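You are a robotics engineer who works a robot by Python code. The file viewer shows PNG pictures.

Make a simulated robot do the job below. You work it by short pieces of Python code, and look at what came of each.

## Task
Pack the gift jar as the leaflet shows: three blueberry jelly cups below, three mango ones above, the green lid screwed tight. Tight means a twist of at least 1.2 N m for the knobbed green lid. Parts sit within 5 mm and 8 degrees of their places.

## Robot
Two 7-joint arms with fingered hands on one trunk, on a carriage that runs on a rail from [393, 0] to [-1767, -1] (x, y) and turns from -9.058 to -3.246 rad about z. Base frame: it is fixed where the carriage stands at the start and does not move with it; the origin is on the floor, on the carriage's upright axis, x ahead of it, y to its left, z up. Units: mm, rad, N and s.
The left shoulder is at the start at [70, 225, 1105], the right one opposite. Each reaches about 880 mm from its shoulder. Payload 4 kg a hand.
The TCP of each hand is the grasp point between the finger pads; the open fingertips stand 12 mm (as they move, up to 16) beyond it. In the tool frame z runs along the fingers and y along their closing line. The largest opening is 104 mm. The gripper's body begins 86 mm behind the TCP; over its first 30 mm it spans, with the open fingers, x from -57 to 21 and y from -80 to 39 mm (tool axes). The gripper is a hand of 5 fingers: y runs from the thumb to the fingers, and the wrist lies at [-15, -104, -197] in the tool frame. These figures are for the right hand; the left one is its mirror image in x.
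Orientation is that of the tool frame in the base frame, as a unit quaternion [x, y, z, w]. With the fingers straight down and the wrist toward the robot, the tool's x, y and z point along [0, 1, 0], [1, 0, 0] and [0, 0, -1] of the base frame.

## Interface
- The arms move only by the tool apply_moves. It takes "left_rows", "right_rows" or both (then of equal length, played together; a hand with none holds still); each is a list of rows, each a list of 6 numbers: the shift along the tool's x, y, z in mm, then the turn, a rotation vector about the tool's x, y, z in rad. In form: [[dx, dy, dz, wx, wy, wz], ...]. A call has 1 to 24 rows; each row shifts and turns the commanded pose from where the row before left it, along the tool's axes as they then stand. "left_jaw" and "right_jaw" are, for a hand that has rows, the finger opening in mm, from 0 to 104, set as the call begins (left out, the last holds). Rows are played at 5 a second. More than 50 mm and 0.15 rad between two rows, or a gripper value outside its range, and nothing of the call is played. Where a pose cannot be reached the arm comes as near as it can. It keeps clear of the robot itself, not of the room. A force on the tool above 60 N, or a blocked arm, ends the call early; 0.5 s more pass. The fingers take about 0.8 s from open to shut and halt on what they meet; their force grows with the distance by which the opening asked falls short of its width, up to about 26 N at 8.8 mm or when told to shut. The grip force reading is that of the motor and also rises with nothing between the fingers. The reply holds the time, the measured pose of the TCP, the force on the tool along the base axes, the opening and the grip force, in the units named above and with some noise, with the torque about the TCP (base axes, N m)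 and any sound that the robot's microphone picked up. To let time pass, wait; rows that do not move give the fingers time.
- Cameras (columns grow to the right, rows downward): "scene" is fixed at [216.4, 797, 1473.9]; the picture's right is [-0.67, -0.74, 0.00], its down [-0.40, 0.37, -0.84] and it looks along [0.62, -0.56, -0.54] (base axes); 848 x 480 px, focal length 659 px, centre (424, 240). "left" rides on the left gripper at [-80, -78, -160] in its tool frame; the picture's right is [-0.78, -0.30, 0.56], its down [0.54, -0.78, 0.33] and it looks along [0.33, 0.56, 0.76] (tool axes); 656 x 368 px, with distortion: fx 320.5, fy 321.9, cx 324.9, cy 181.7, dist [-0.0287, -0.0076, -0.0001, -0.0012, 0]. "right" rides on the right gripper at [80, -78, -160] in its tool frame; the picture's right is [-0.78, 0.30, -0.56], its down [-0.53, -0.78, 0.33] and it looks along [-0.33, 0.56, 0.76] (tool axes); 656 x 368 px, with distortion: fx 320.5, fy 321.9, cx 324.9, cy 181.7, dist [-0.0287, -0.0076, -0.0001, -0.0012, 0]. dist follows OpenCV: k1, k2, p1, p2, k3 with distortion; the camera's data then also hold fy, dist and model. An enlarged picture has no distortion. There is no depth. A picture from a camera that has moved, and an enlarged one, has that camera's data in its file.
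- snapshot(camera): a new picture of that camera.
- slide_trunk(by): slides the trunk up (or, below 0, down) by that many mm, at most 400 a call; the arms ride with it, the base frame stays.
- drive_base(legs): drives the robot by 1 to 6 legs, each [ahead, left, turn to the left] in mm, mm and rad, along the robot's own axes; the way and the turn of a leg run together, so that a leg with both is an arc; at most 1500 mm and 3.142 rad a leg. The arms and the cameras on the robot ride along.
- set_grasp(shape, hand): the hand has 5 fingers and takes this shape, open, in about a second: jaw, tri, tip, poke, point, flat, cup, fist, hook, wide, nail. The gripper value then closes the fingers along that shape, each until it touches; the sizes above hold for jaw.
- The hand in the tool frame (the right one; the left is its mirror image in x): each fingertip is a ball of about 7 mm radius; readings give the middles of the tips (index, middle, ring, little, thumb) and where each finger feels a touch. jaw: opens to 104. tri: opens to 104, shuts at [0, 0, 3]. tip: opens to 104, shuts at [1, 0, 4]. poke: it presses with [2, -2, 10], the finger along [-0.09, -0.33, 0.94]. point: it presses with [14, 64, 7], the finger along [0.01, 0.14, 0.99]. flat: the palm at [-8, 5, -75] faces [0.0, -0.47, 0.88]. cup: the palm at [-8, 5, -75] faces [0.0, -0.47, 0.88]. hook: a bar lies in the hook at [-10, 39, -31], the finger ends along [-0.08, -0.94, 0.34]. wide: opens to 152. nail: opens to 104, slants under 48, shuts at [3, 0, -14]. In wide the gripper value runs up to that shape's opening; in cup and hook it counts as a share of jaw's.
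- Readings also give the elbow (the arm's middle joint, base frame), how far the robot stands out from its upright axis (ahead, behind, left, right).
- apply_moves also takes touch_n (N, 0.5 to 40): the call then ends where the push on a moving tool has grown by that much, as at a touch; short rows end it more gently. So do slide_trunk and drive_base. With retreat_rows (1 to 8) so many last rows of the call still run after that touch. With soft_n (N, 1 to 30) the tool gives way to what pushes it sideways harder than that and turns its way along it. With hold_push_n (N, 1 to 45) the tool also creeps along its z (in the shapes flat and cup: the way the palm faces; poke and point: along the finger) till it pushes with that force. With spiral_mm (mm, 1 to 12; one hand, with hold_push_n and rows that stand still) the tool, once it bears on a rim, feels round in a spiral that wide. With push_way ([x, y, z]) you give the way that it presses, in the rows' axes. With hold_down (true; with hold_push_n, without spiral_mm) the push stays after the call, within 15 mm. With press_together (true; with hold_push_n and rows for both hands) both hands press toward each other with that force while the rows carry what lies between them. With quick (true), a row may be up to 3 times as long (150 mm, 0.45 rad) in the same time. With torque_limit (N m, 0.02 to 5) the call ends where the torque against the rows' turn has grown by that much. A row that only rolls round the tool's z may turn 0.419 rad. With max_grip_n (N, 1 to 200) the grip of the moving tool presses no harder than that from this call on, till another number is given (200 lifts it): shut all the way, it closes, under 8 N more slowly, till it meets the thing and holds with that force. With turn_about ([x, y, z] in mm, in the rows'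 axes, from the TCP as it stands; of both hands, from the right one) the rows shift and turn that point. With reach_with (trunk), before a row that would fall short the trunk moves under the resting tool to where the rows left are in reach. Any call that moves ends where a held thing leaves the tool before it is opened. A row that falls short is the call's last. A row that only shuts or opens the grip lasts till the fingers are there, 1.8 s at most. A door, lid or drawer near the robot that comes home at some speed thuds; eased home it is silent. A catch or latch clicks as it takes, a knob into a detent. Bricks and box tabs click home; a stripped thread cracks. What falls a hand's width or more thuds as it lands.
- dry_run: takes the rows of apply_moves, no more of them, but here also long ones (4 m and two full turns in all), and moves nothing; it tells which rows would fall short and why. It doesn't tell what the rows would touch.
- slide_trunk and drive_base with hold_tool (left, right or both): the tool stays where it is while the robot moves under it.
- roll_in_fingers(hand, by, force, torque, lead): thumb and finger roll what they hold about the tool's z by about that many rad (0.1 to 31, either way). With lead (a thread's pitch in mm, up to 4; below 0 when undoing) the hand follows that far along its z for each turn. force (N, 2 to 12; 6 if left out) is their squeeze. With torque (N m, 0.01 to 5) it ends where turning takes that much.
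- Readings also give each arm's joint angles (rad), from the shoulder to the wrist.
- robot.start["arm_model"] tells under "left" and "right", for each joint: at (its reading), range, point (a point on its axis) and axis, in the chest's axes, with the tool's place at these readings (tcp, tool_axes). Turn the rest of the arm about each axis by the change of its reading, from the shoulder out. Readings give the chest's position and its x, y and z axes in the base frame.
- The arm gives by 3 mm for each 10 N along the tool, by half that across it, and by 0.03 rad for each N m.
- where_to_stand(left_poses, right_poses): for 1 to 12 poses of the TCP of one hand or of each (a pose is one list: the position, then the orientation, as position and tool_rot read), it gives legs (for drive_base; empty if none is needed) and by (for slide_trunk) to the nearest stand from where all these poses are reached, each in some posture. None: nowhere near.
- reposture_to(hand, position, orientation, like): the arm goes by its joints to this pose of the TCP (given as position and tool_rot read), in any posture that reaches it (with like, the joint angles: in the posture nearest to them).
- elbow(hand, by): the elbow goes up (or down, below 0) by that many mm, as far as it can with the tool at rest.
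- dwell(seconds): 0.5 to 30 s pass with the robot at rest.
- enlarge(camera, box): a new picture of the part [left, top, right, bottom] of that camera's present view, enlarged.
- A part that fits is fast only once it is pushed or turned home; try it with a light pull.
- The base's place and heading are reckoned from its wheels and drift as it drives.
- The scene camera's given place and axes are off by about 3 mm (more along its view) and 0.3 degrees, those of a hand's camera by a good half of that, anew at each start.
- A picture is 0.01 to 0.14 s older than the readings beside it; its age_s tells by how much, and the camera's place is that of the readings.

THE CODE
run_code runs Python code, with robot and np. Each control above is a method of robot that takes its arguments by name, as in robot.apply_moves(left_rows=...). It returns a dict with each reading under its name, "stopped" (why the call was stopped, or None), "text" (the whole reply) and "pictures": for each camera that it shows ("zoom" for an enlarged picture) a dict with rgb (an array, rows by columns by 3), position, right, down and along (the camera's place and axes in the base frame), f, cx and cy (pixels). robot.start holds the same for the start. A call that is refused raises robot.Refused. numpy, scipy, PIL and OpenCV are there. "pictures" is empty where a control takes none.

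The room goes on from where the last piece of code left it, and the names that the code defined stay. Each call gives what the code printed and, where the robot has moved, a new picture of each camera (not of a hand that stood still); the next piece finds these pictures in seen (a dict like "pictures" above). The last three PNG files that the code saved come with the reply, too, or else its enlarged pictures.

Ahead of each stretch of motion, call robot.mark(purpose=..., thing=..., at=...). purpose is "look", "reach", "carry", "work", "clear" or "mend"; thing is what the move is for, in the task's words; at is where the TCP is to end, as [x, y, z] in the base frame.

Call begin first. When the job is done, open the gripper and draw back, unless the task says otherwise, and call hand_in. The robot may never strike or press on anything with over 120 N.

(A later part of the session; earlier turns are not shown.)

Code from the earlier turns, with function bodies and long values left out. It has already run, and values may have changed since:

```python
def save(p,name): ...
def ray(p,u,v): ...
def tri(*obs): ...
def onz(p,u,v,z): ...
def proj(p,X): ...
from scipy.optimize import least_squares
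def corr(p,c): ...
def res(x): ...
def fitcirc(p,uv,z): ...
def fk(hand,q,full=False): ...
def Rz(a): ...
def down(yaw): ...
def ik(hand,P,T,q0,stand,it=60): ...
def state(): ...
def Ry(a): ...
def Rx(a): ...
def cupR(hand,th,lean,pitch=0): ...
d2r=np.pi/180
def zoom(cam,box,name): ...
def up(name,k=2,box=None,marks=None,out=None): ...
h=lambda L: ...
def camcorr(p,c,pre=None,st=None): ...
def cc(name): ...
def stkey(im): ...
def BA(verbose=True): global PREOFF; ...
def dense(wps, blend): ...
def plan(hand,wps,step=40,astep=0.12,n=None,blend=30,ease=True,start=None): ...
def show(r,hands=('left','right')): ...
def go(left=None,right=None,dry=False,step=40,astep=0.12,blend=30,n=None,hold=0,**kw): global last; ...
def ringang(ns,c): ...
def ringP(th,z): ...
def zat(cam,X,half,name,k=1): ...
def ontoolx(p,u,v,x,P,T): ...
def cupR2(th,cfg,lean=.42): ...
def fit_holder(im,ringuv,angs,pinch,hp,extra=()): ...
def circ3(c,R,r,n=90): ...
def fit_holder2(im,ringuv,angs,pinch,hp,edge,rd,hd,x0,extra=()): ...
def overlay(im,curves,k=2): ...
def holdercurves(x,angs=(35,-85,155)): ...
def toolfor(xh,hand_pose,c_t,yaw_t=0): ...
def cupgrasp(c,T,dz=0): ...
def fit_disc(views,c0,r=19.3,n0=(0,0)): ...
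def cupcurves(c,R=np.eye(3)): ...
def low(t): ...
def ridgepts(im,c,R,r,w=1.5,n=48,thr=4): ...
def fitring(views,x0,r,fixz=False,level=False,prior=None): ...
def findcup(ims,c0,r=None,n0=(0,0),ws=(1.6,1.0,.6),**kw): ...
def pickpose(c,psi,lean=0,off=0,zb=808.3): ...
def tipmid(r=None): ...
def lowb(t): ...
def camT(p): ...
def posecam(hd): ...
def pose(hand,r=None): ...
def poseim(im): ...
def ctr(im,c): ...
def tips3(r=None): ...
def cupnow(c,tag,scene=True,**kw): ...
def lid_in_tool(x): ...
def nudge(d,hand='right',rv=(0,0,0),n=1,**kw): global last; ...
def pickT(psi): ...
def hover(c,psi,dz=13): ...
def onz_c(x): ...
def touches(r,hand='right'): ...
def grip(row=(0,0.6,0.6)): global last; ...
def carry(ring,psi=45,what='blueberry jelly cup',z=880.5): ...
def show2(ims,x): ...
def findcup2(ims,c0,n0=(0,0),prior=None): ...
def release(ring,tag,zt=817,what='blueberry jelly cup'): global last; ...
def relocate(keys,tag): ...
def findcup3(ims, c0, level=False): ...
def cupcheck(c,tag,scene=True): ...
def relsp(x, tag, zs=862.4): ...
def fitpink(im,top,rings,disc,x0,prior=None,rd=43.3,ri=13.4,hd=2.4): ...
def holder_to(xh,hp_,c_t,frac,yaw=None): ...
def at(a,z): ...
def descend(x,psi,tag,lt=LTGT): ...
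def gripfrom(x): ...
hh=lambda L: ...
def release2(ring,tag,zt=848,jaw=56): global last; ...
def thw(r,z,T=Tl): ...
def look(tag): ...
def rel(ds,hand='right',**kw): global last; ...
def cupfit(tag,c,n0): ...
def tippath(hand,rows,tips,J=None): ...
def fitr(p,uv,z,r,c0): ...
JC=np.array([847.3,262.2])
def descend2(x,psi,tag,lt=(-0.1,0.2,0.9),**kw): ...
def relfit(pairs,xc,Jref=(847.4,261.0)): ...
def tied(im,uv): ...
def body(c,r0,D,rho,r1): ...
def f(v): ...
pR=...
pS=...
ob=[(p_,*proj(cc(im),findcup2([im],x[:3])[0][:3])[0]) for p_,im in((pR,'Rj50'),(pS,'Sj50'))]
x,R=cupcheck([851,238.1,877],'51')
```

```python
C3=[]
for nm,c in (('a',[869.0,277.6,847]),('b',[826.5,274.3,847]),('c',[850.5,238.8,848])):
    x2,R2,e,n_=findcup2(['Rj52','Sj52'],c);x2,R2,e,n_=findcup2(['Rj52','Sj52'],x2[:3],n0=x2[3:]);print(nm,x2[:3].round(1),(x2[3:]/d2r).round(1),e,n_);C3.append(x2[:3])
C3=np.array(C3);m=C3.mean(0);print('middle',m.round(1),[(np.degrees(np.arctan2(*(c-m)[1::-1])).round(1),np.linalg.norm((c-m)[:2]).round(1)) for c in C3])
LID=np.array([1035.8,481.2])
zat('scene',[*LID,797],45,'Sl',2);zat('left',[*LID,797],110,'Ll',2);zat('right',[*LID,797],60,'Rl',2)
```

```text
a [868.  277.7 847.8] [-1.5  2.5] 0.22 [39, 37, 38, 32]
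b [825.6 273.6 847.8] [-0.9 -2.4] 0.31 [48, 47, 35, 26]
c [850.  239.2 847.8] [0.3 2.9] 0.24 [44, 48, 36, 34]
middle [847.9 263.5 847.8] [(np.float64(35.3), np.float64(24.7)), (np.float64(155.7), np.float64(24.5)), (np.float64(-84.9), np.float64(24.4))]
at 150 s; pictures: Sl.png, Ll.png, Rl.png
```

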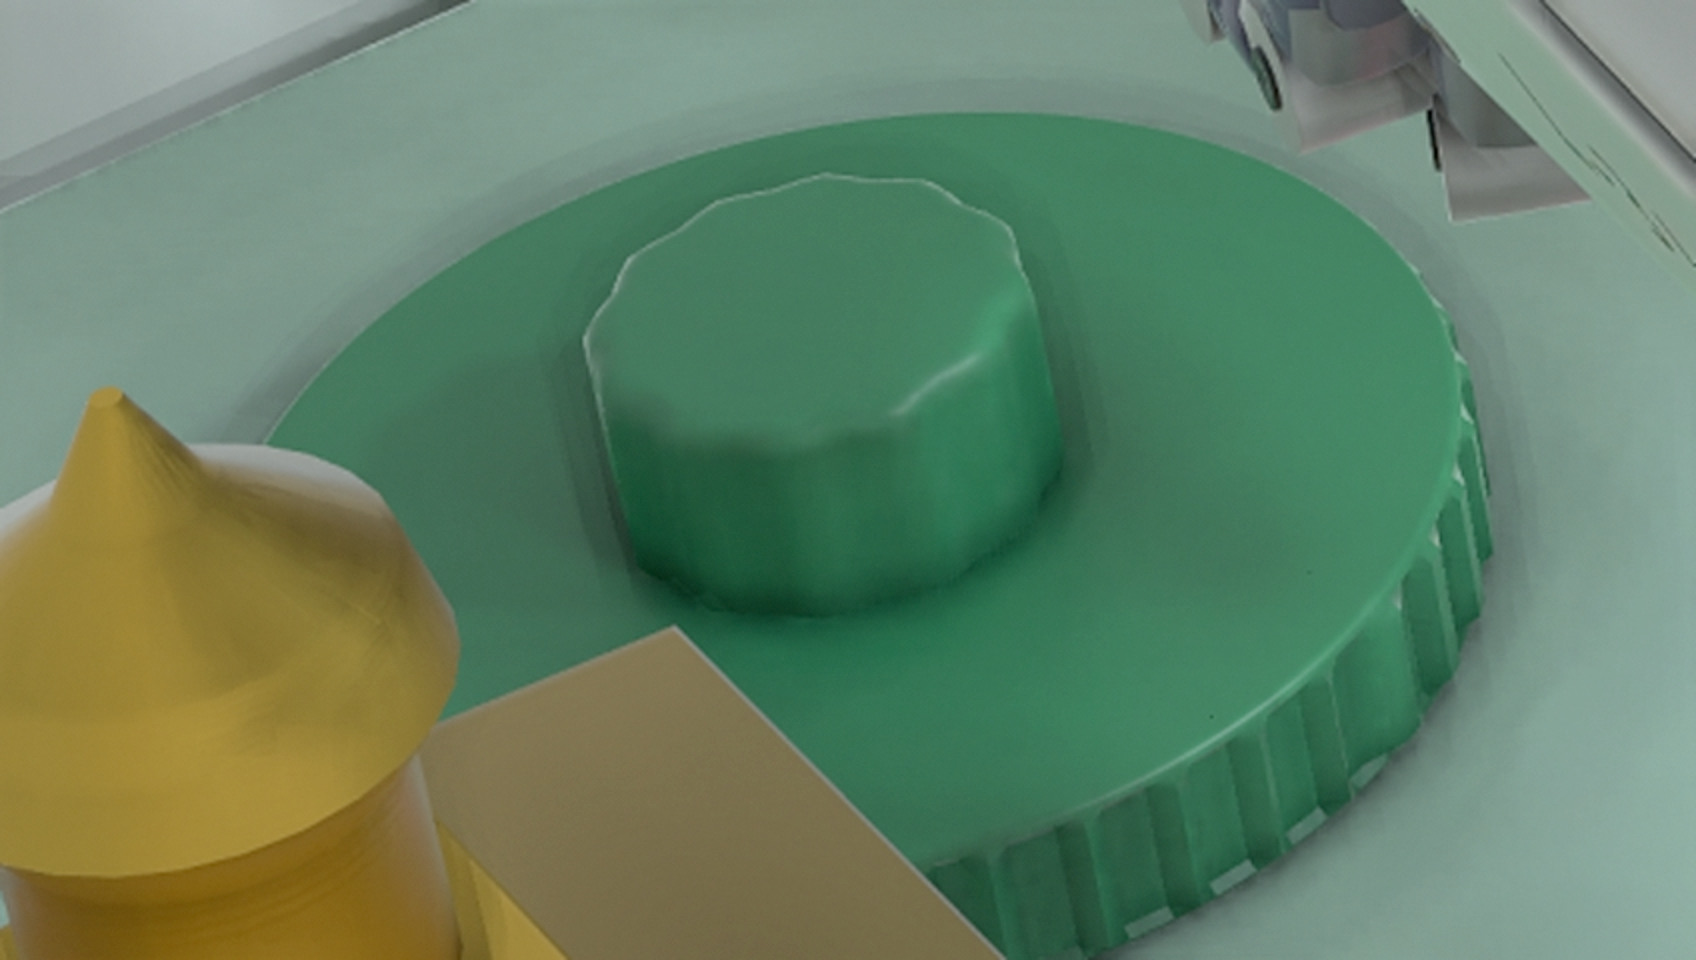

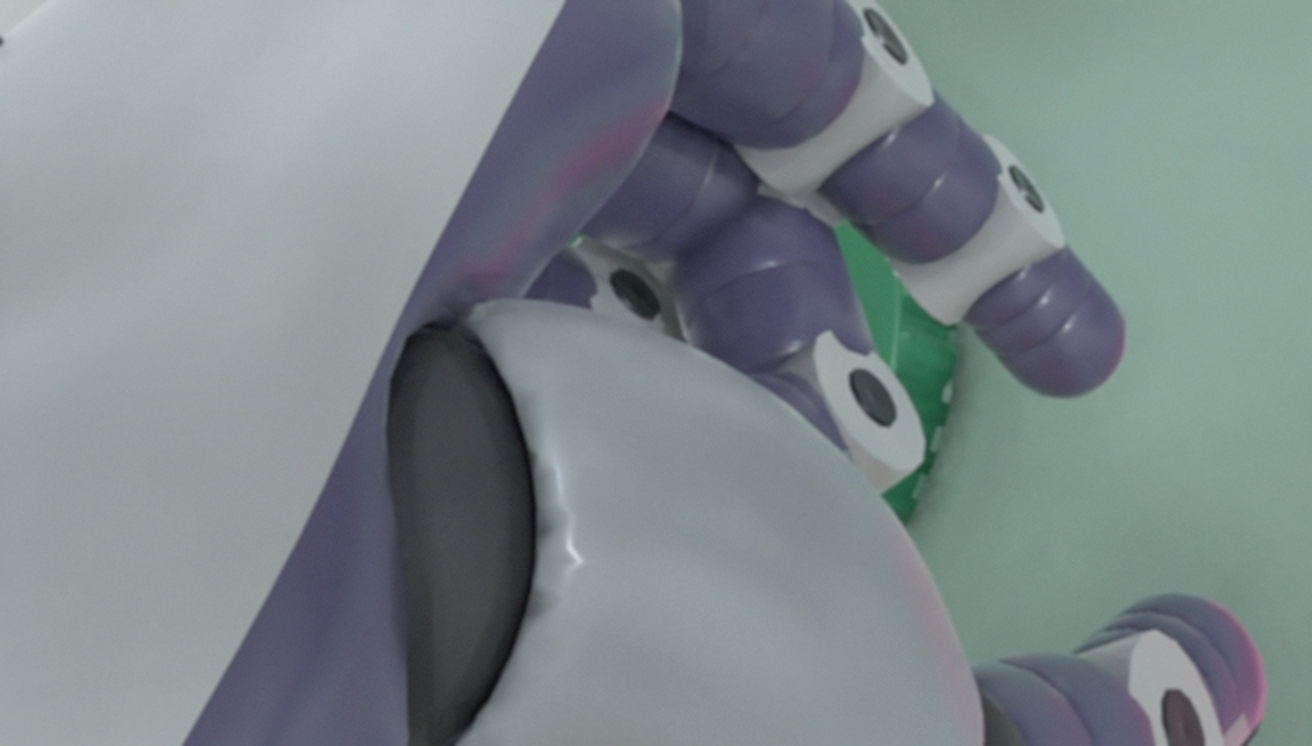

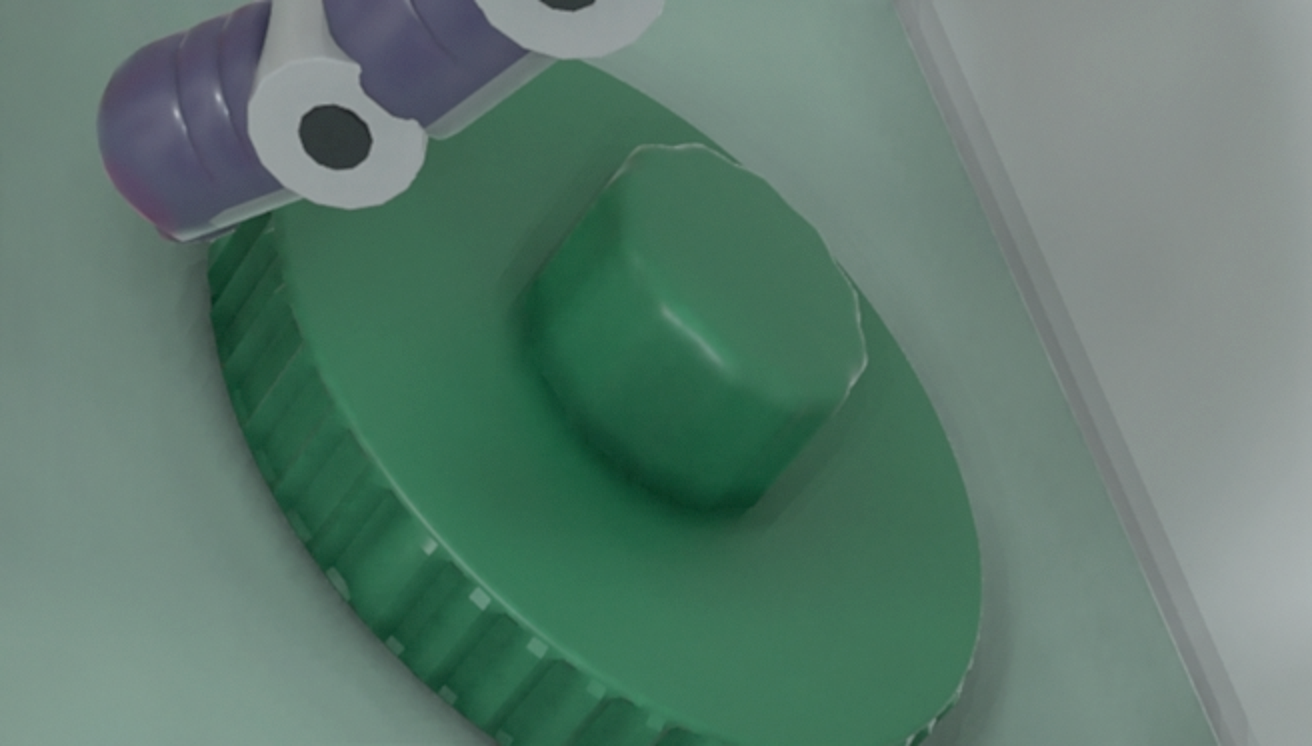

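```python
zat('left',[*JC,812],100,'Lj52',2)
p=cc('Rj52');print('spindle',tri((p,705/2,335/2),(cc('Sj52'),409,181)),'tube',tri((p,708/2,327/2),(cc('Sj52'),406,179)))
```

```text
spindle (array([848.4, 263.5, 860.4]), [0.7, 0.7]) tube (array([848.5, 264.2, 861.2]), [0.5, 0.5])
at 150 s; pictures: Lj52.png
```

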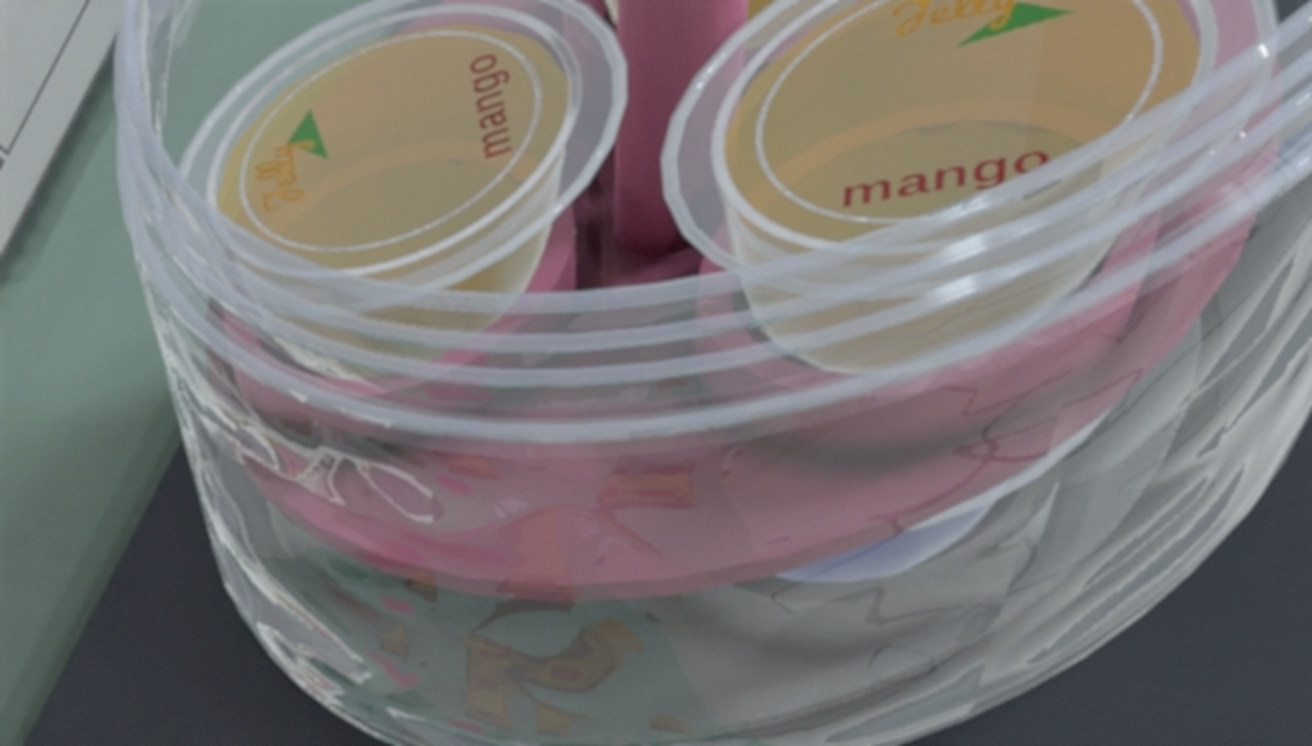

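```python
pL=tied('Lj52',hh([(152,70),(165,140),(200,195),(260,238),(350,270),(480,290),(620,286),(760,263),(900,222),(1050,160),(1200,80),(1290,22)]))
for z in (799.5,800.5):
    c=fitr(pL,hh([(780,577),(830,582),(890,577),(940,552),(970,528),(985,508)]),z,12.6,[826,275]);d=c[0]-[848.5,263.3];print(z,c,np.degrees(np.arctan2(d[1],d[0])).round(1),np.linalg.norm(d).round(1))
c=fitr(pL,hh([(905,537),(970,507),(1040,465),(1105,420)]),816,19.2,[826,275]);print('flange',c)
for nm,c0 in (('a',[868,277.7,847.8]),('b',[825.6,273.6,847.8])):
    x1,R1,e1,n1=findcup2(['Lj52'],c0);print(nm,onz(pL,*proj(cc('Lj52'),x1[:3])[0],847.8).round(1),e1,n1)
ps=cc('Sl');pr=cc('Rl')
vs=[('Sl',hh([(272,440),(340,355),(450,270),(600,192),(780,135),(980,113),(1180,137),(1330,195),(1430,295),(1458,400),(1425,545),(1330,665),(1200,750),(1050,820)])),
    ('Rl',hh([(590,63),(690,125),(870,305),(940,425),(982,570),(965,680),(280,230),(305,340),(375,465),(470,575),(600,675)]))]
def fitlevel(vs,c0,r0):
    def f(v):
        return [np.linalg.norm(onz(cc(im),u,w,v[2])[:2]-v[:2])-v[3] for im,uv in vs for u,w in uv]
    s=least_squares(f,[*c0,r0]);return s.x.round(1),np.abs(s.fun).max().round(2)
print('lid top',fitlevel(vs,[1035,481,795],52))
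vk=[('Sl',hh([(587,338),(628,260),(718,202),(825,175),(925,181),(1010,232),(1030,290),(975,360),(900,413),(800,440),(680,435),(615,395)])),
    ('Rl',hh([(640,147),(700,146),(762,178),(820,238),(858,298),(866,362),(825,408),(715,360),(668,310),(625,230),(618,180)]))]
print('knob top',fitlevel(vk,[1035,481,815],19))
vb=[('Sl',hh([(640,568),(700,604),(780,617),(880,607),(980,562),(1045,505),(1060,460)])),('Rl',hh([(527,300),(530,350),(560,415),(620,475),(700,515),(755,510)]))]
print('knob foot',fitlevel(vb,[1035,481,795],19))
vf=[('Sl',hh([(1492,550),(1478,615),(1452,675),(1420,725),(1380,768),(1320,822),(1255,873),(1175,917)])),('Rl',hh([(210,260),(215,330),(245,430),(290,520),(345,598),(400,660),(450,705)]))]
print('skirt foot',fitlevel(vf,[1035,481,781],53))
```

```text
Lj52 rim [846.2 259.5] 0.77
799.5 (array([828.8, 277.5]), np.float64(0.55)) 144.2 24.3
800.5 (array([828.7, 278.1]), np.float64(0.55)) 143.2 24.7
flange (array([829.3, 277.2]), np.float64(0.58))
a [869.7 277.5 847.8] 0.11 [48, 35]
b [827.1 273.3 847.8] 0.24 [30, 26]
lid top (array([1035.9,  481.2,  795.9,   51.4]), np.float64(0.68))
knob top (array([1036.5,  481.1,  814.9,   18. ]), np.float64(0.59))
knob foot (array([1036.9,  481. ,  795.7,   18.3]), np.float64(0.54))
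skirt foot (array([1038.6,  481.4,  780.6,   53.5]), np.float64(0.22))
at 150 s; pictures: none, as the robot has not moved
```

```python
P,T=pose('right');Tt=pickT(45);tg=np.array([848.7,264.0,862.6])
robot.mark(purpose='mend',thing='pink holder',at=tg.round(1).tolist())
go(right=[(np.array([849,258,881.]),Tt),(tg+[0,0,10],Tt),(tg,Tt)],n=6,blend=6,right_jaw=22)
def tubecheck(tag):
    zat('right',[848.7,264,855],90,'Rt'+tag,2);zat('scene',[848.7,264,858],36,'St'+tag)
    P,T=pose('right');print('tube in tool',(T.T@(np.array([848.7,264.2,861.5])-P)).round(1),'tips',tips3().round(1))
tubecheck('53')
```

```text
t 151.6 stopped None
right pos [850.0, 263.8, 862.6] F [-0.3, -0.3, -0.3] M [-0.01, -0.01, 0.02] gap 23.3 grip 0.0 q [1.545, 0.094, -1.689, 1.487, -2.14, 1.038, -2.128] tips [8.2, 17.8, 3.4] [-0.3, -19.8, 2.8]
  > right joints allow a turn about the tool's z of: [1.396, -0.524]
right miss [2.5 0.9 0.2] [-0.005  0.003  0.005]
tube in tool [ 1.3 -2.3  1.3] tips [[858.  283.3 859.6]
 [870.5 271.4 858.8]
 [837.5 250.6 859.7]]
at 152 s; pictures: scene, right, Rt53.png, St53.png
```

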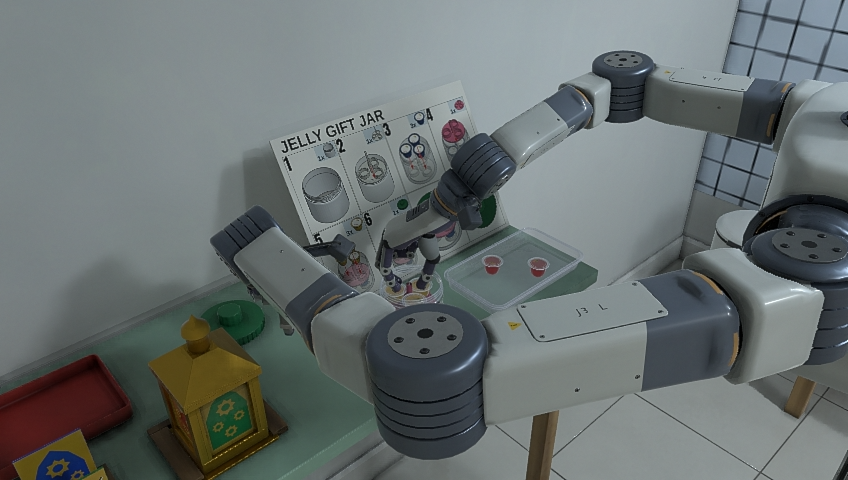

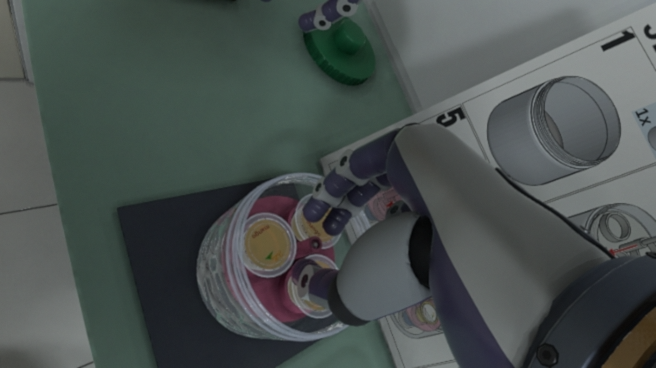

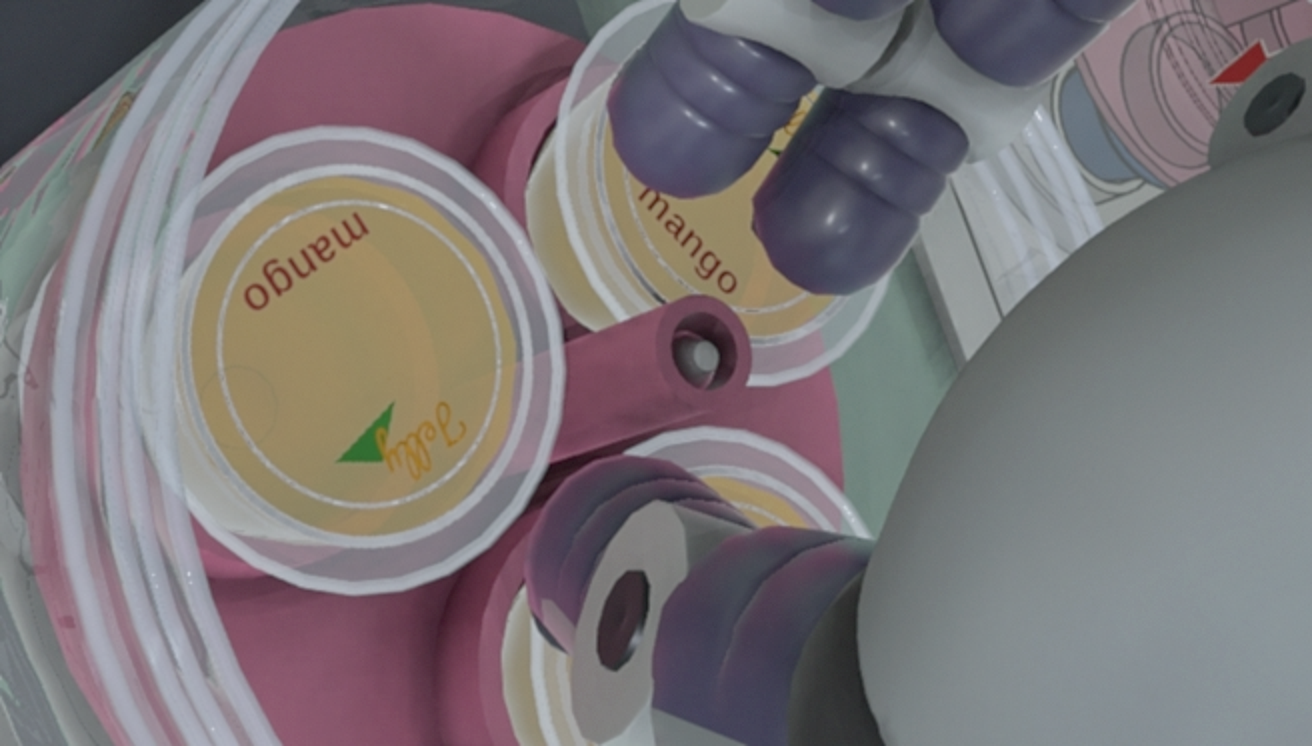

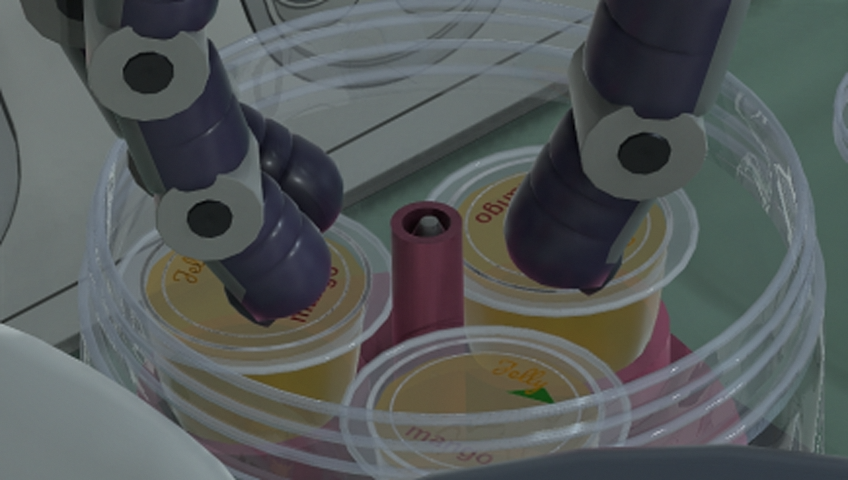

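```python
last=robot.apply_moves(right_rows=[[1.0,-2.0,0.6,0,0,0],[0]*6,[0]*6],right_jaw=3,max_grip_n=4);show(last,['right'])
def cups3(tag,guess):
    zat('right',[848.7,264,850],100,'Rt'+tag,2);zat('scene',[848.7,264,852],38,'St'+tag);out=[]
    for nm,c in zip('abc',guess):
        x2,R2,e,n_=findcup2(['Rt'+tag,'St'+tag],c);print(nm,x2[:3].round(1),(x2[3:]/d2r).round(1),e,n_);out.append(x2[:3])
    out=np.array(out);m=out.mean(0);print('middle',m.round(1),[float(np.degrees(np.arctan2(*(c-m)[1::-1])).round(1)) for c in out]);return out
if touches(last)>=2:
    last=robot.apply_moves(right_rows=[[0,0,0,0,0,0.05],[0,0,0,0,0,0.05],[0,0,0,0,0,0.045]]);show(last,['right'])
m=C3.mean(0);G=(C3-m)@Rz(-8*d2r).T+m
C4=cups3('54',G)
```

```text
t 152.7 stopped None
right pos [847.9, 263.6, 862.0] F [-0.1, -0.8, 0.1] M [-0.01, 0.0, 0.0] gap 6.7 grip 3.8 q [1.545, 0.098, -1.691, 1.497, -2.145, 1.042, -2.119] tips [9.3, 8.7, 3.7] [0.9, -11.1, 3.5]
  > left_mean force: [-0.08, 0.04, 0.22]
  > right_mean force: [-0.1, 0.07, 0.19]
  > right joints allow a turn about the tool's z of: [1.396, -0.524]
a [871.9 275.6 845.1] [-15.2  -0.8] 0.38 [4, 8, 29, 25]
b [826.  276.9 849.8] [-6.7  5.7] 0.41 [30, 28, 34, 21]
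c [844.3 239.8 847.6] [-2.7 14.3] 0.3 [9, 8, 21, 5]
middle [847.4 264.1 847.5] [25.2, 149.2, -97.3]
at 153 s; pictures: scene, right, Rt54.png, St54.png
```

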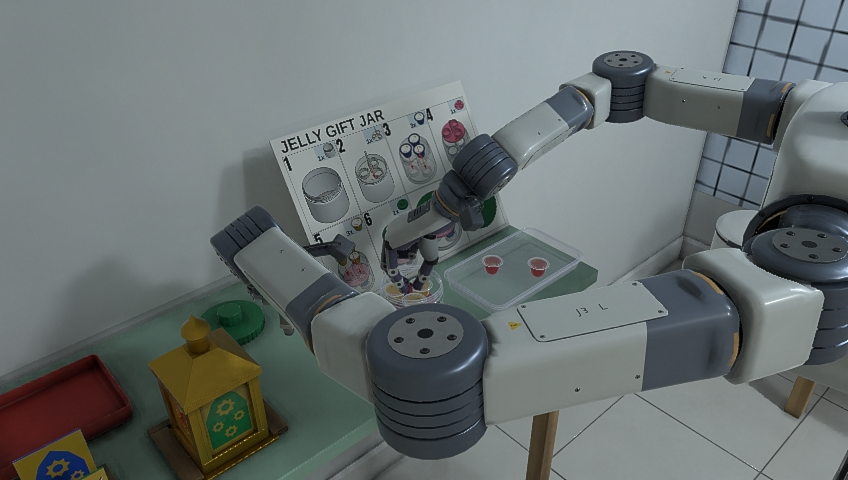

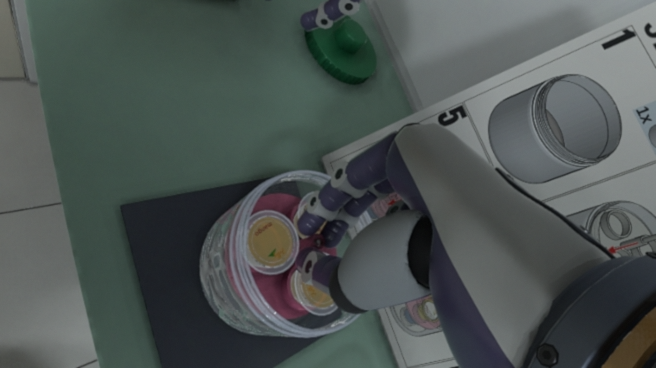

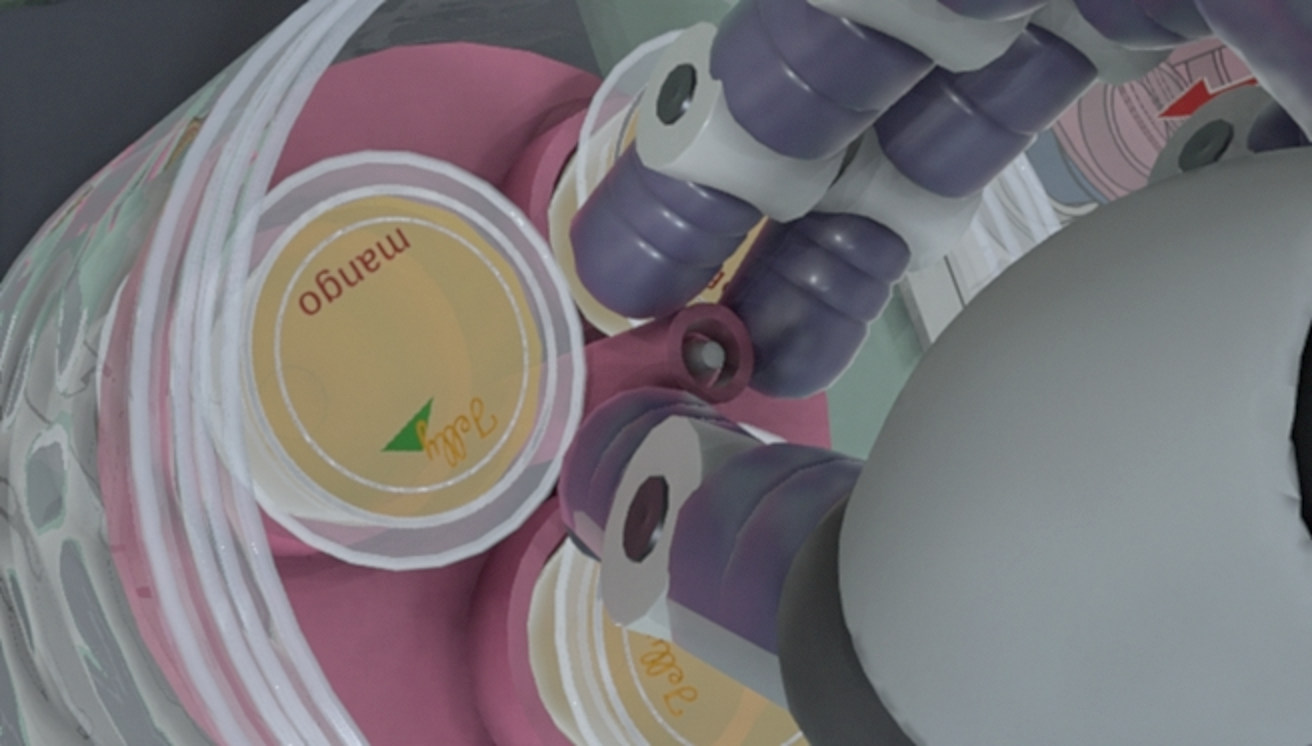

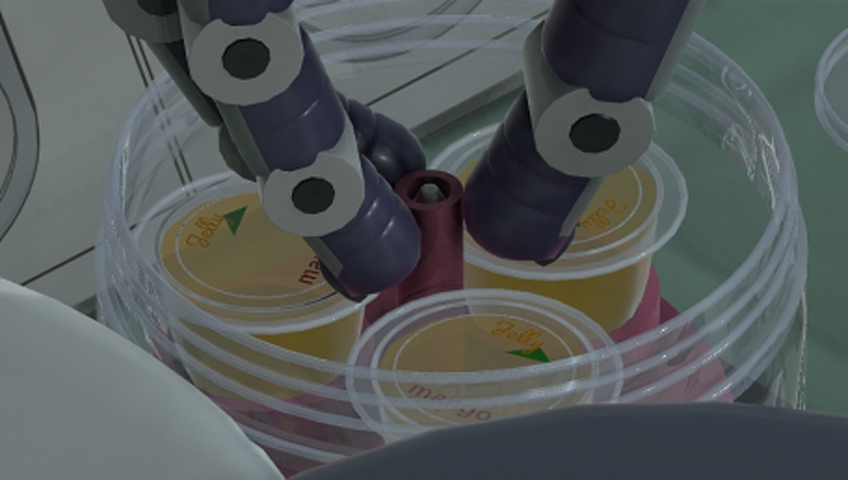

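```python
last=robot.apply_moves(right_rows=[[0]*6],right_jaw=0,max_grip_n=9);show(last,['right'])
if touches(last)>=2:
    last=robot.apply_moves(right_rows=[[0,0,0,0,0,0.05],[0,0,0,0,0,0.05],[0,0,0,0,0,0.045]]);show(last,['right'])
C4=cups3('55',G)
```

```text
t 153.5 stopped None
right pos [847.9, 263.6, 861.6] F [-0.7, -0.5, 0.4] M [-0.01, -0.02, 0.04] gap 6.3 grip 8.9 q [1.545, 0.098, -1.691, 1.497, -2.145, 1.042, -2.119] tips [8.3, 6.4, 3.4] [-0.4, -7.8, 1.4]
  > left_mean force: [-0.16, -0.02, -0.09]
  > right_mean force: [-0.39, 0.14, 0.25]
  > right_touch: [[3.3, 6.0, 2.8], [-5.2, 4.4, 3.1], -, -, [-0.6, -2.0, 2.0]]
  > right joints allow a turn about the tool's z of: [1.396, -0.524]
t 154.7 stopped None
right pos [848.0, 263.5, 862.1] F [-1.0, -1.2, -0.2] M [0.0, 0.0, 0.02] gap 3.9 grip 8.7 q [1.546, 0.066, -1.696, 1.497, -2.199, 1.134, -1.95] tips [9.0, 5.3, 3.0] [0.9, -7.9, 1.9]
  > right_touch: [[3.7, 4.1, 2.7], [-4.7, 3.9, 3.1], -, -, [-1.3, -1.4, 2.2]]
  > right joints allow a turn about the tool's z of: [1.222, -0.698]
a [872.7 270.8 845.5] [ 2.3 -5.5] 0.39 [5, 13, 24, 23]
b [828.4 277.8 848.7] [ 3.9 -5.1] 0.46 [32, 25, 30, 23]
c [843.  240.1 849.2] [-0.3  3.1] 0.28 [15, 10, 26, 28]
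middle [848.  262.9 847.8] [17.8, 142.8, -102.4]
at 155 s; pictures: scene, right, Rt55.png, St55.png
```

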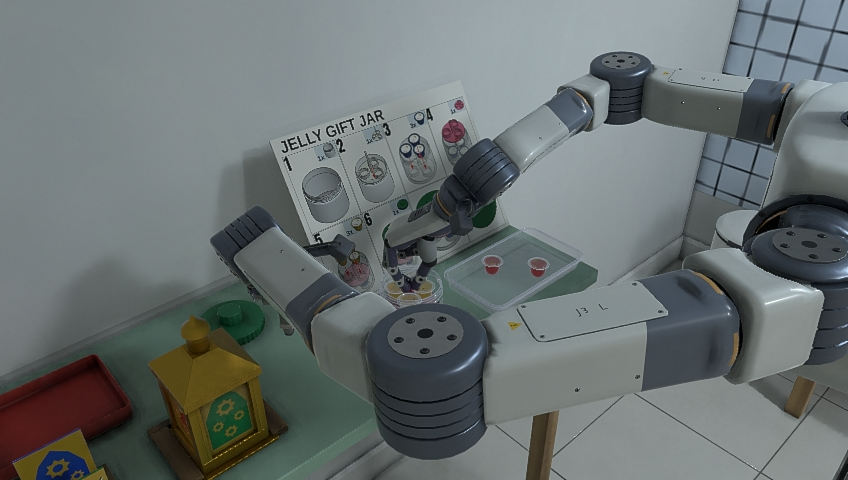

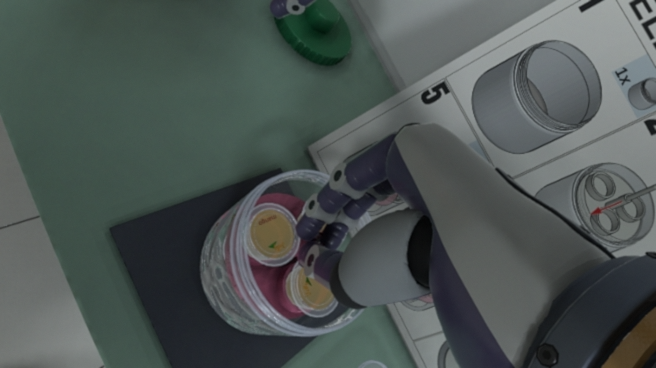

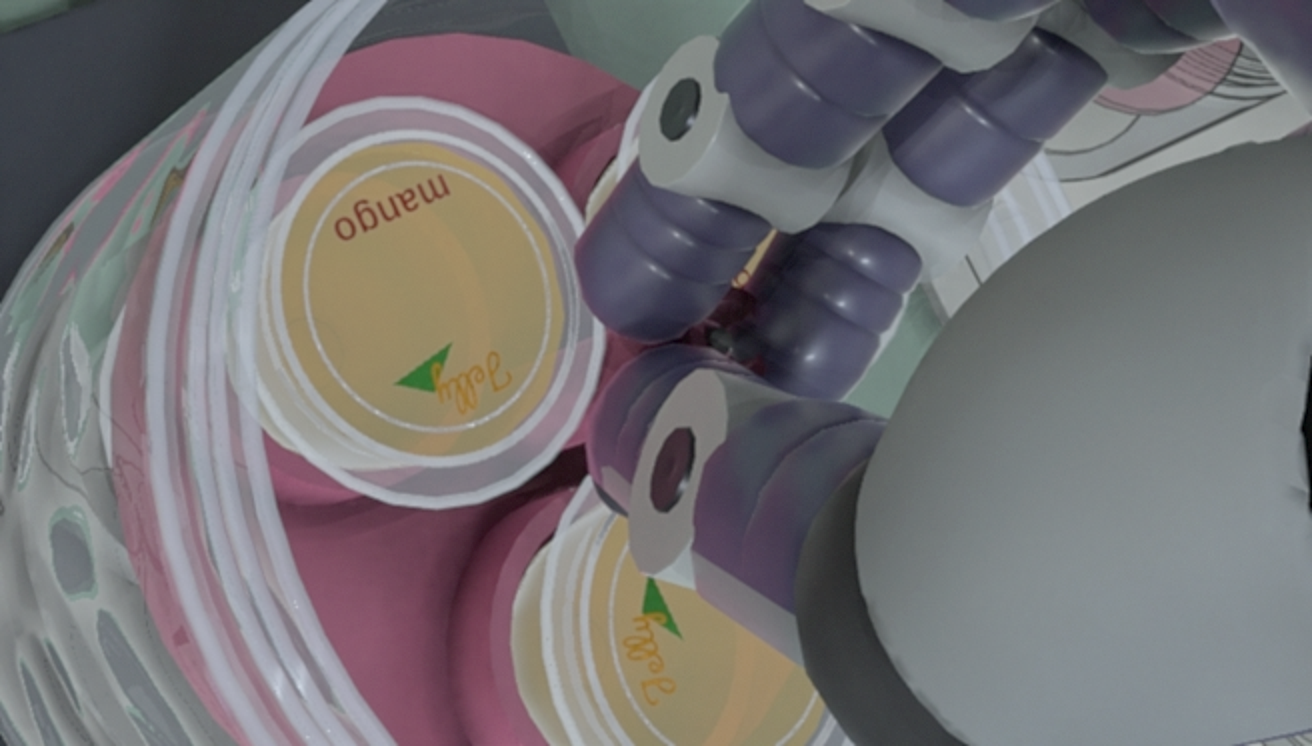

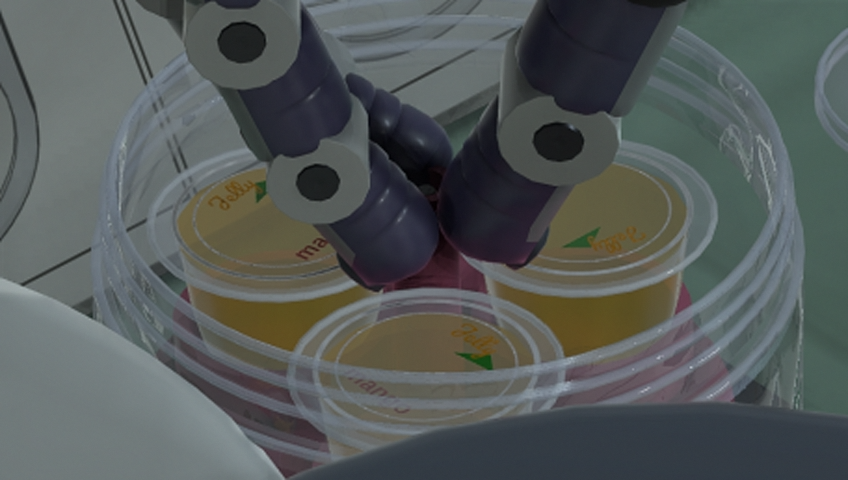

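```python
G2=(C3-m)@Rz(-17*d2r).T+m+[-.5,-.8,0]
C4=cups3('55',G2)
zat('left',[*JC,812],100,'Lj55',2)
```

```text
a [872.2 271.4 847.9] [-0.4  2.2] 0.23 [6, 17, 27, 24]
b [827.8 278.1 849.4] [-3.1  2.1] 0.42 [33, 22, 33, 16]
c [841.1 239.8 849.4] [ 2.5 -7. ] 0.42 [13, 8, 26, 12]
middle [847.1 263.1 848.9] [18.3, 142.1, -104.2]
at 155 s; pictures: Rt55.png, St55.png, Lj55.png
```

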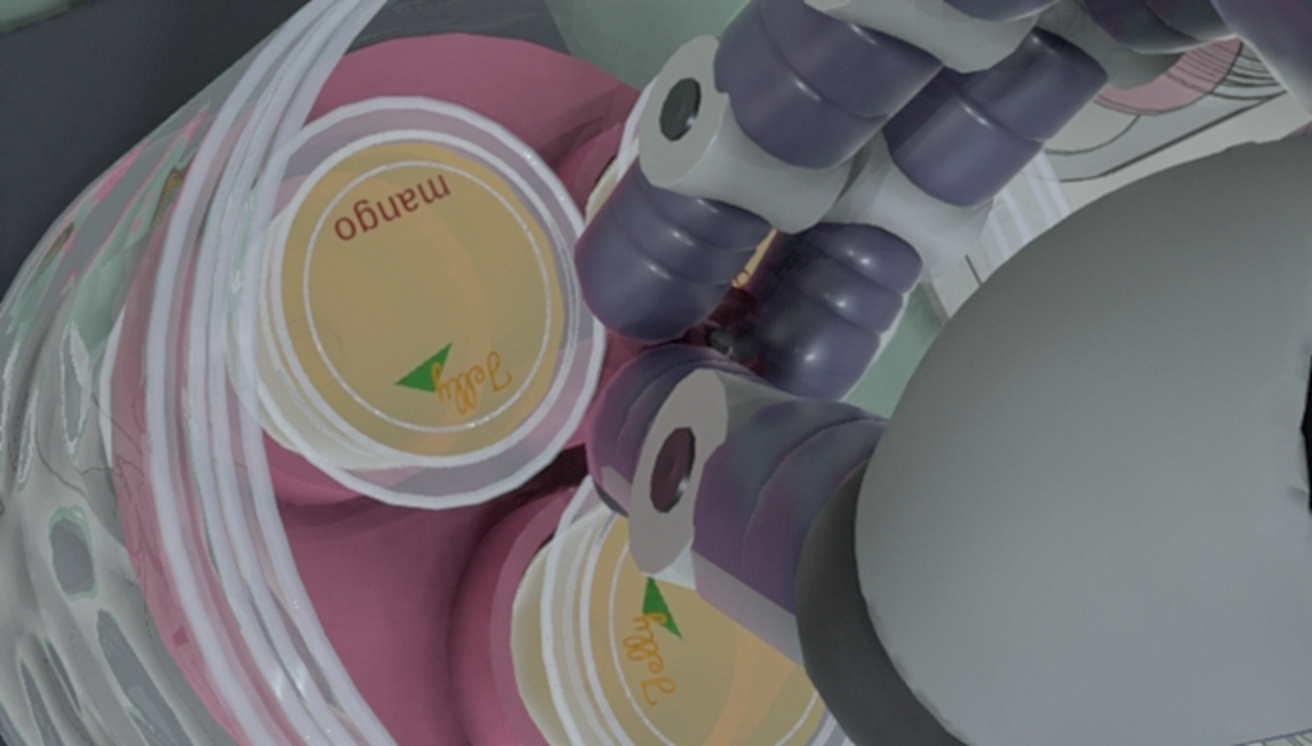

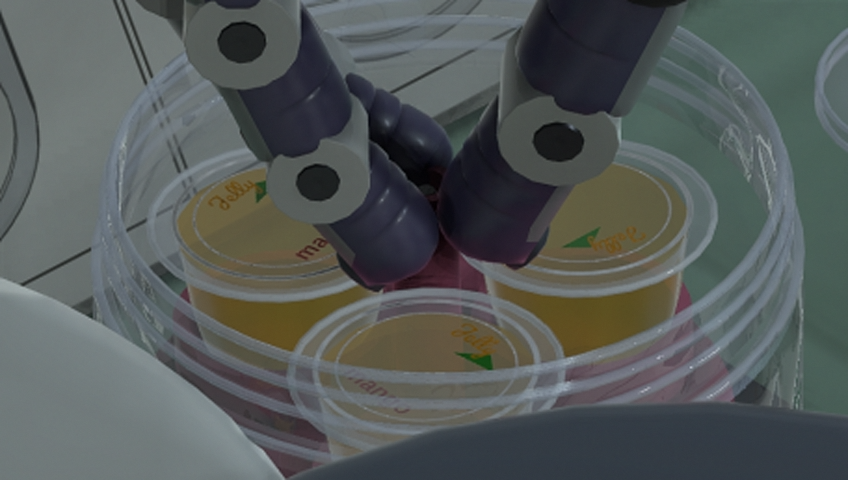

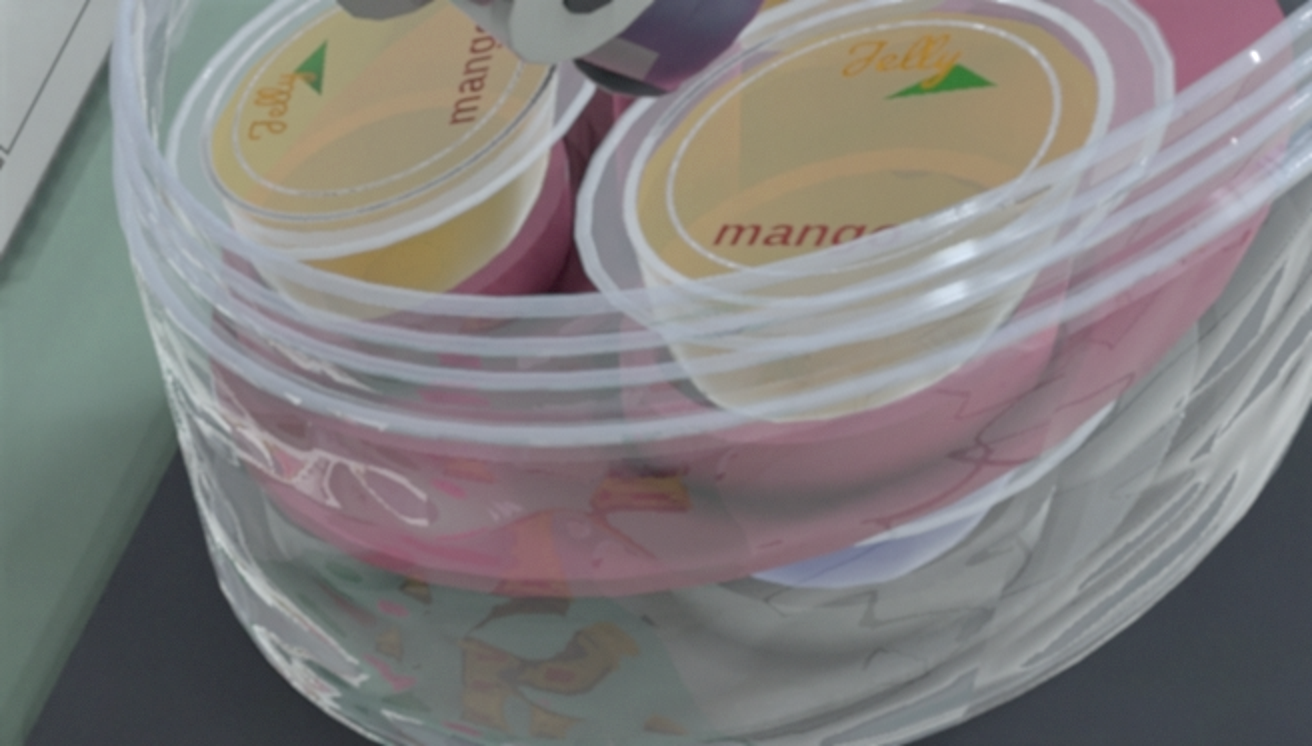

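```python
pL=tied('Lj55',hh([(148,70),(160,140),(196,197),(256,240),(346,273),(476,294),(616,290),(756,267),(896,226),(1046,164),(1196,83),(1286,24)]))
for z in (799.5,800.5):
    print(z,fitr(pL,hh([(750,577),(800,586),(860,585),(920,567),(960,538),(981,508)]),z,12.6,[826,275]))
print('flange',fitr(pL,hh([(870,543),(920,527),(970,507),(1040,465),(1100,420)]),816,19.2,[826,275]))
def flg(p,uv,z,c0): return fitr(p,hh(uv),z,19.2,c0)
print('mango b',flg(pL,[(577,240),(590,175),(640,110),(600,300),(1172,80),(1160,140),(1140,15),(660,325)],846.8,[830,279]))
print('mango a',flg(pL,[(168,170),(180,110),(215,55),(200,225),(260,258),(350,255),(450,222),(530,165),(590,100)],846.8,[872,270]))
ps=cc('St55')
print('S a',fitr(ps,[(148,215),(165,178),(215,155),(160,255),(200,285),(260,300),(330,298)],846.8,19.2,[872,270]))
print('S b',fitr(ps,[(289,375),(305,335),(360,300),(430,290),(500,303),(550,335),(567,380)],846.8,19.2,[830,279]))
print('S c',fitr(ps,[(718,215),(700,175),(650,147),(700,260),(640,290),(570,295),(500,280)],846.8,19.2,[842,240]))
```

```text
Lj55 rim [846.3 259.9] 0.75
799.5 (array([829. , 277.7]), np.float64(0.46))
800.5 (array([828.8, 278.3]), np.float64(0.47))
flange (array([829.4, 276.9]), np.float64(0.45))
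mango b (array([831.2, 278.8]), np.float64(0.69))
mango a (array([872.7, 270.8]), np.float64(0.41))
S a (array([872.2, 271. ]), np.float64(0.77))
S b (array([831.6, 279.3]), np.float64(0.27))
S c (array([844.3, 238.8]), np.float64(0.48))
at 155 s; pictures: none, as the robot has not moved
```

```python
last=robot.apply_moves(right_rows=[[0,0,0,0,0,-0.055],[0,0,0,0,0,-0.05]]);show(last,['right'])
robot.mark(purpose='clear',thing='pink holder',at=[848,263,884])
last=robot.apply_moves(right_rows=[[0]*6,[0,0,-3,0,0,0],[0,0,-12,0,0,0],[0,0,-10,0,0,0]],right_jaw=30,max_grip_n=200);show(last,['right'])
G3=(C3-m)@Rz(-10*d2r).T+m+[.5,-.8,0]
C4=cups3('56',G3);zat('left',[*JC,812],100,'Lj56',2)
```

```text
t 155.5 stopped None
right pos [848.9, 263.4, 861.3] F [-0.3, -0.2, 0.0] M [0.02, 0.01, 0.0] gap 3.2 grip 8.8 q [1.546, 0.093, -1.695, 1.499, -2.162, 1.063, -2.07] tips [9.0, 5.3, 3.0] [0.1, -7.8, 1.7]
  > right_touch: [[3.0, 2.7, 2.4], [-4.3, 3.0, 3.1], -, -, [-1.3, -2.5, 1.9]]
  > right joints allow a turn about the tool's z of: [1.396, -0.524]
t 157.7 stopped None
right pos [848.3, 263.3, 886.5] F [0.3, -0.7, -0.2] M [0.02, 0.0, -0.01] gap 30.1 grip 0.1 q [1.587, 0.093, -1.667, 1.506, -2.115, 1.093, -2.089] tips [8.3, 22.2, 4.2] [0.2, -23.5, 2.8]
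  > right joints allow a turn about the tool's z of: [1.396, -0.524]
a [870.8 274.  848.2] [-5.9 -5.5] 0.36 [27, 18, 38, 24]
b [830.3 275.7 846.6] [ 1.9 -3.5] 0.27 [48, 47, 29, 22]
c [844.8 240.3 849.6] [-0.8  0.5] 0.22 [22, 13, 48, 34]
middle [848.7 263.3 848.2] [25.7, 145.9, -99.5]
at 158 s; pictures: scene, right, Rt56.png, St56.png, Lj56.png
```

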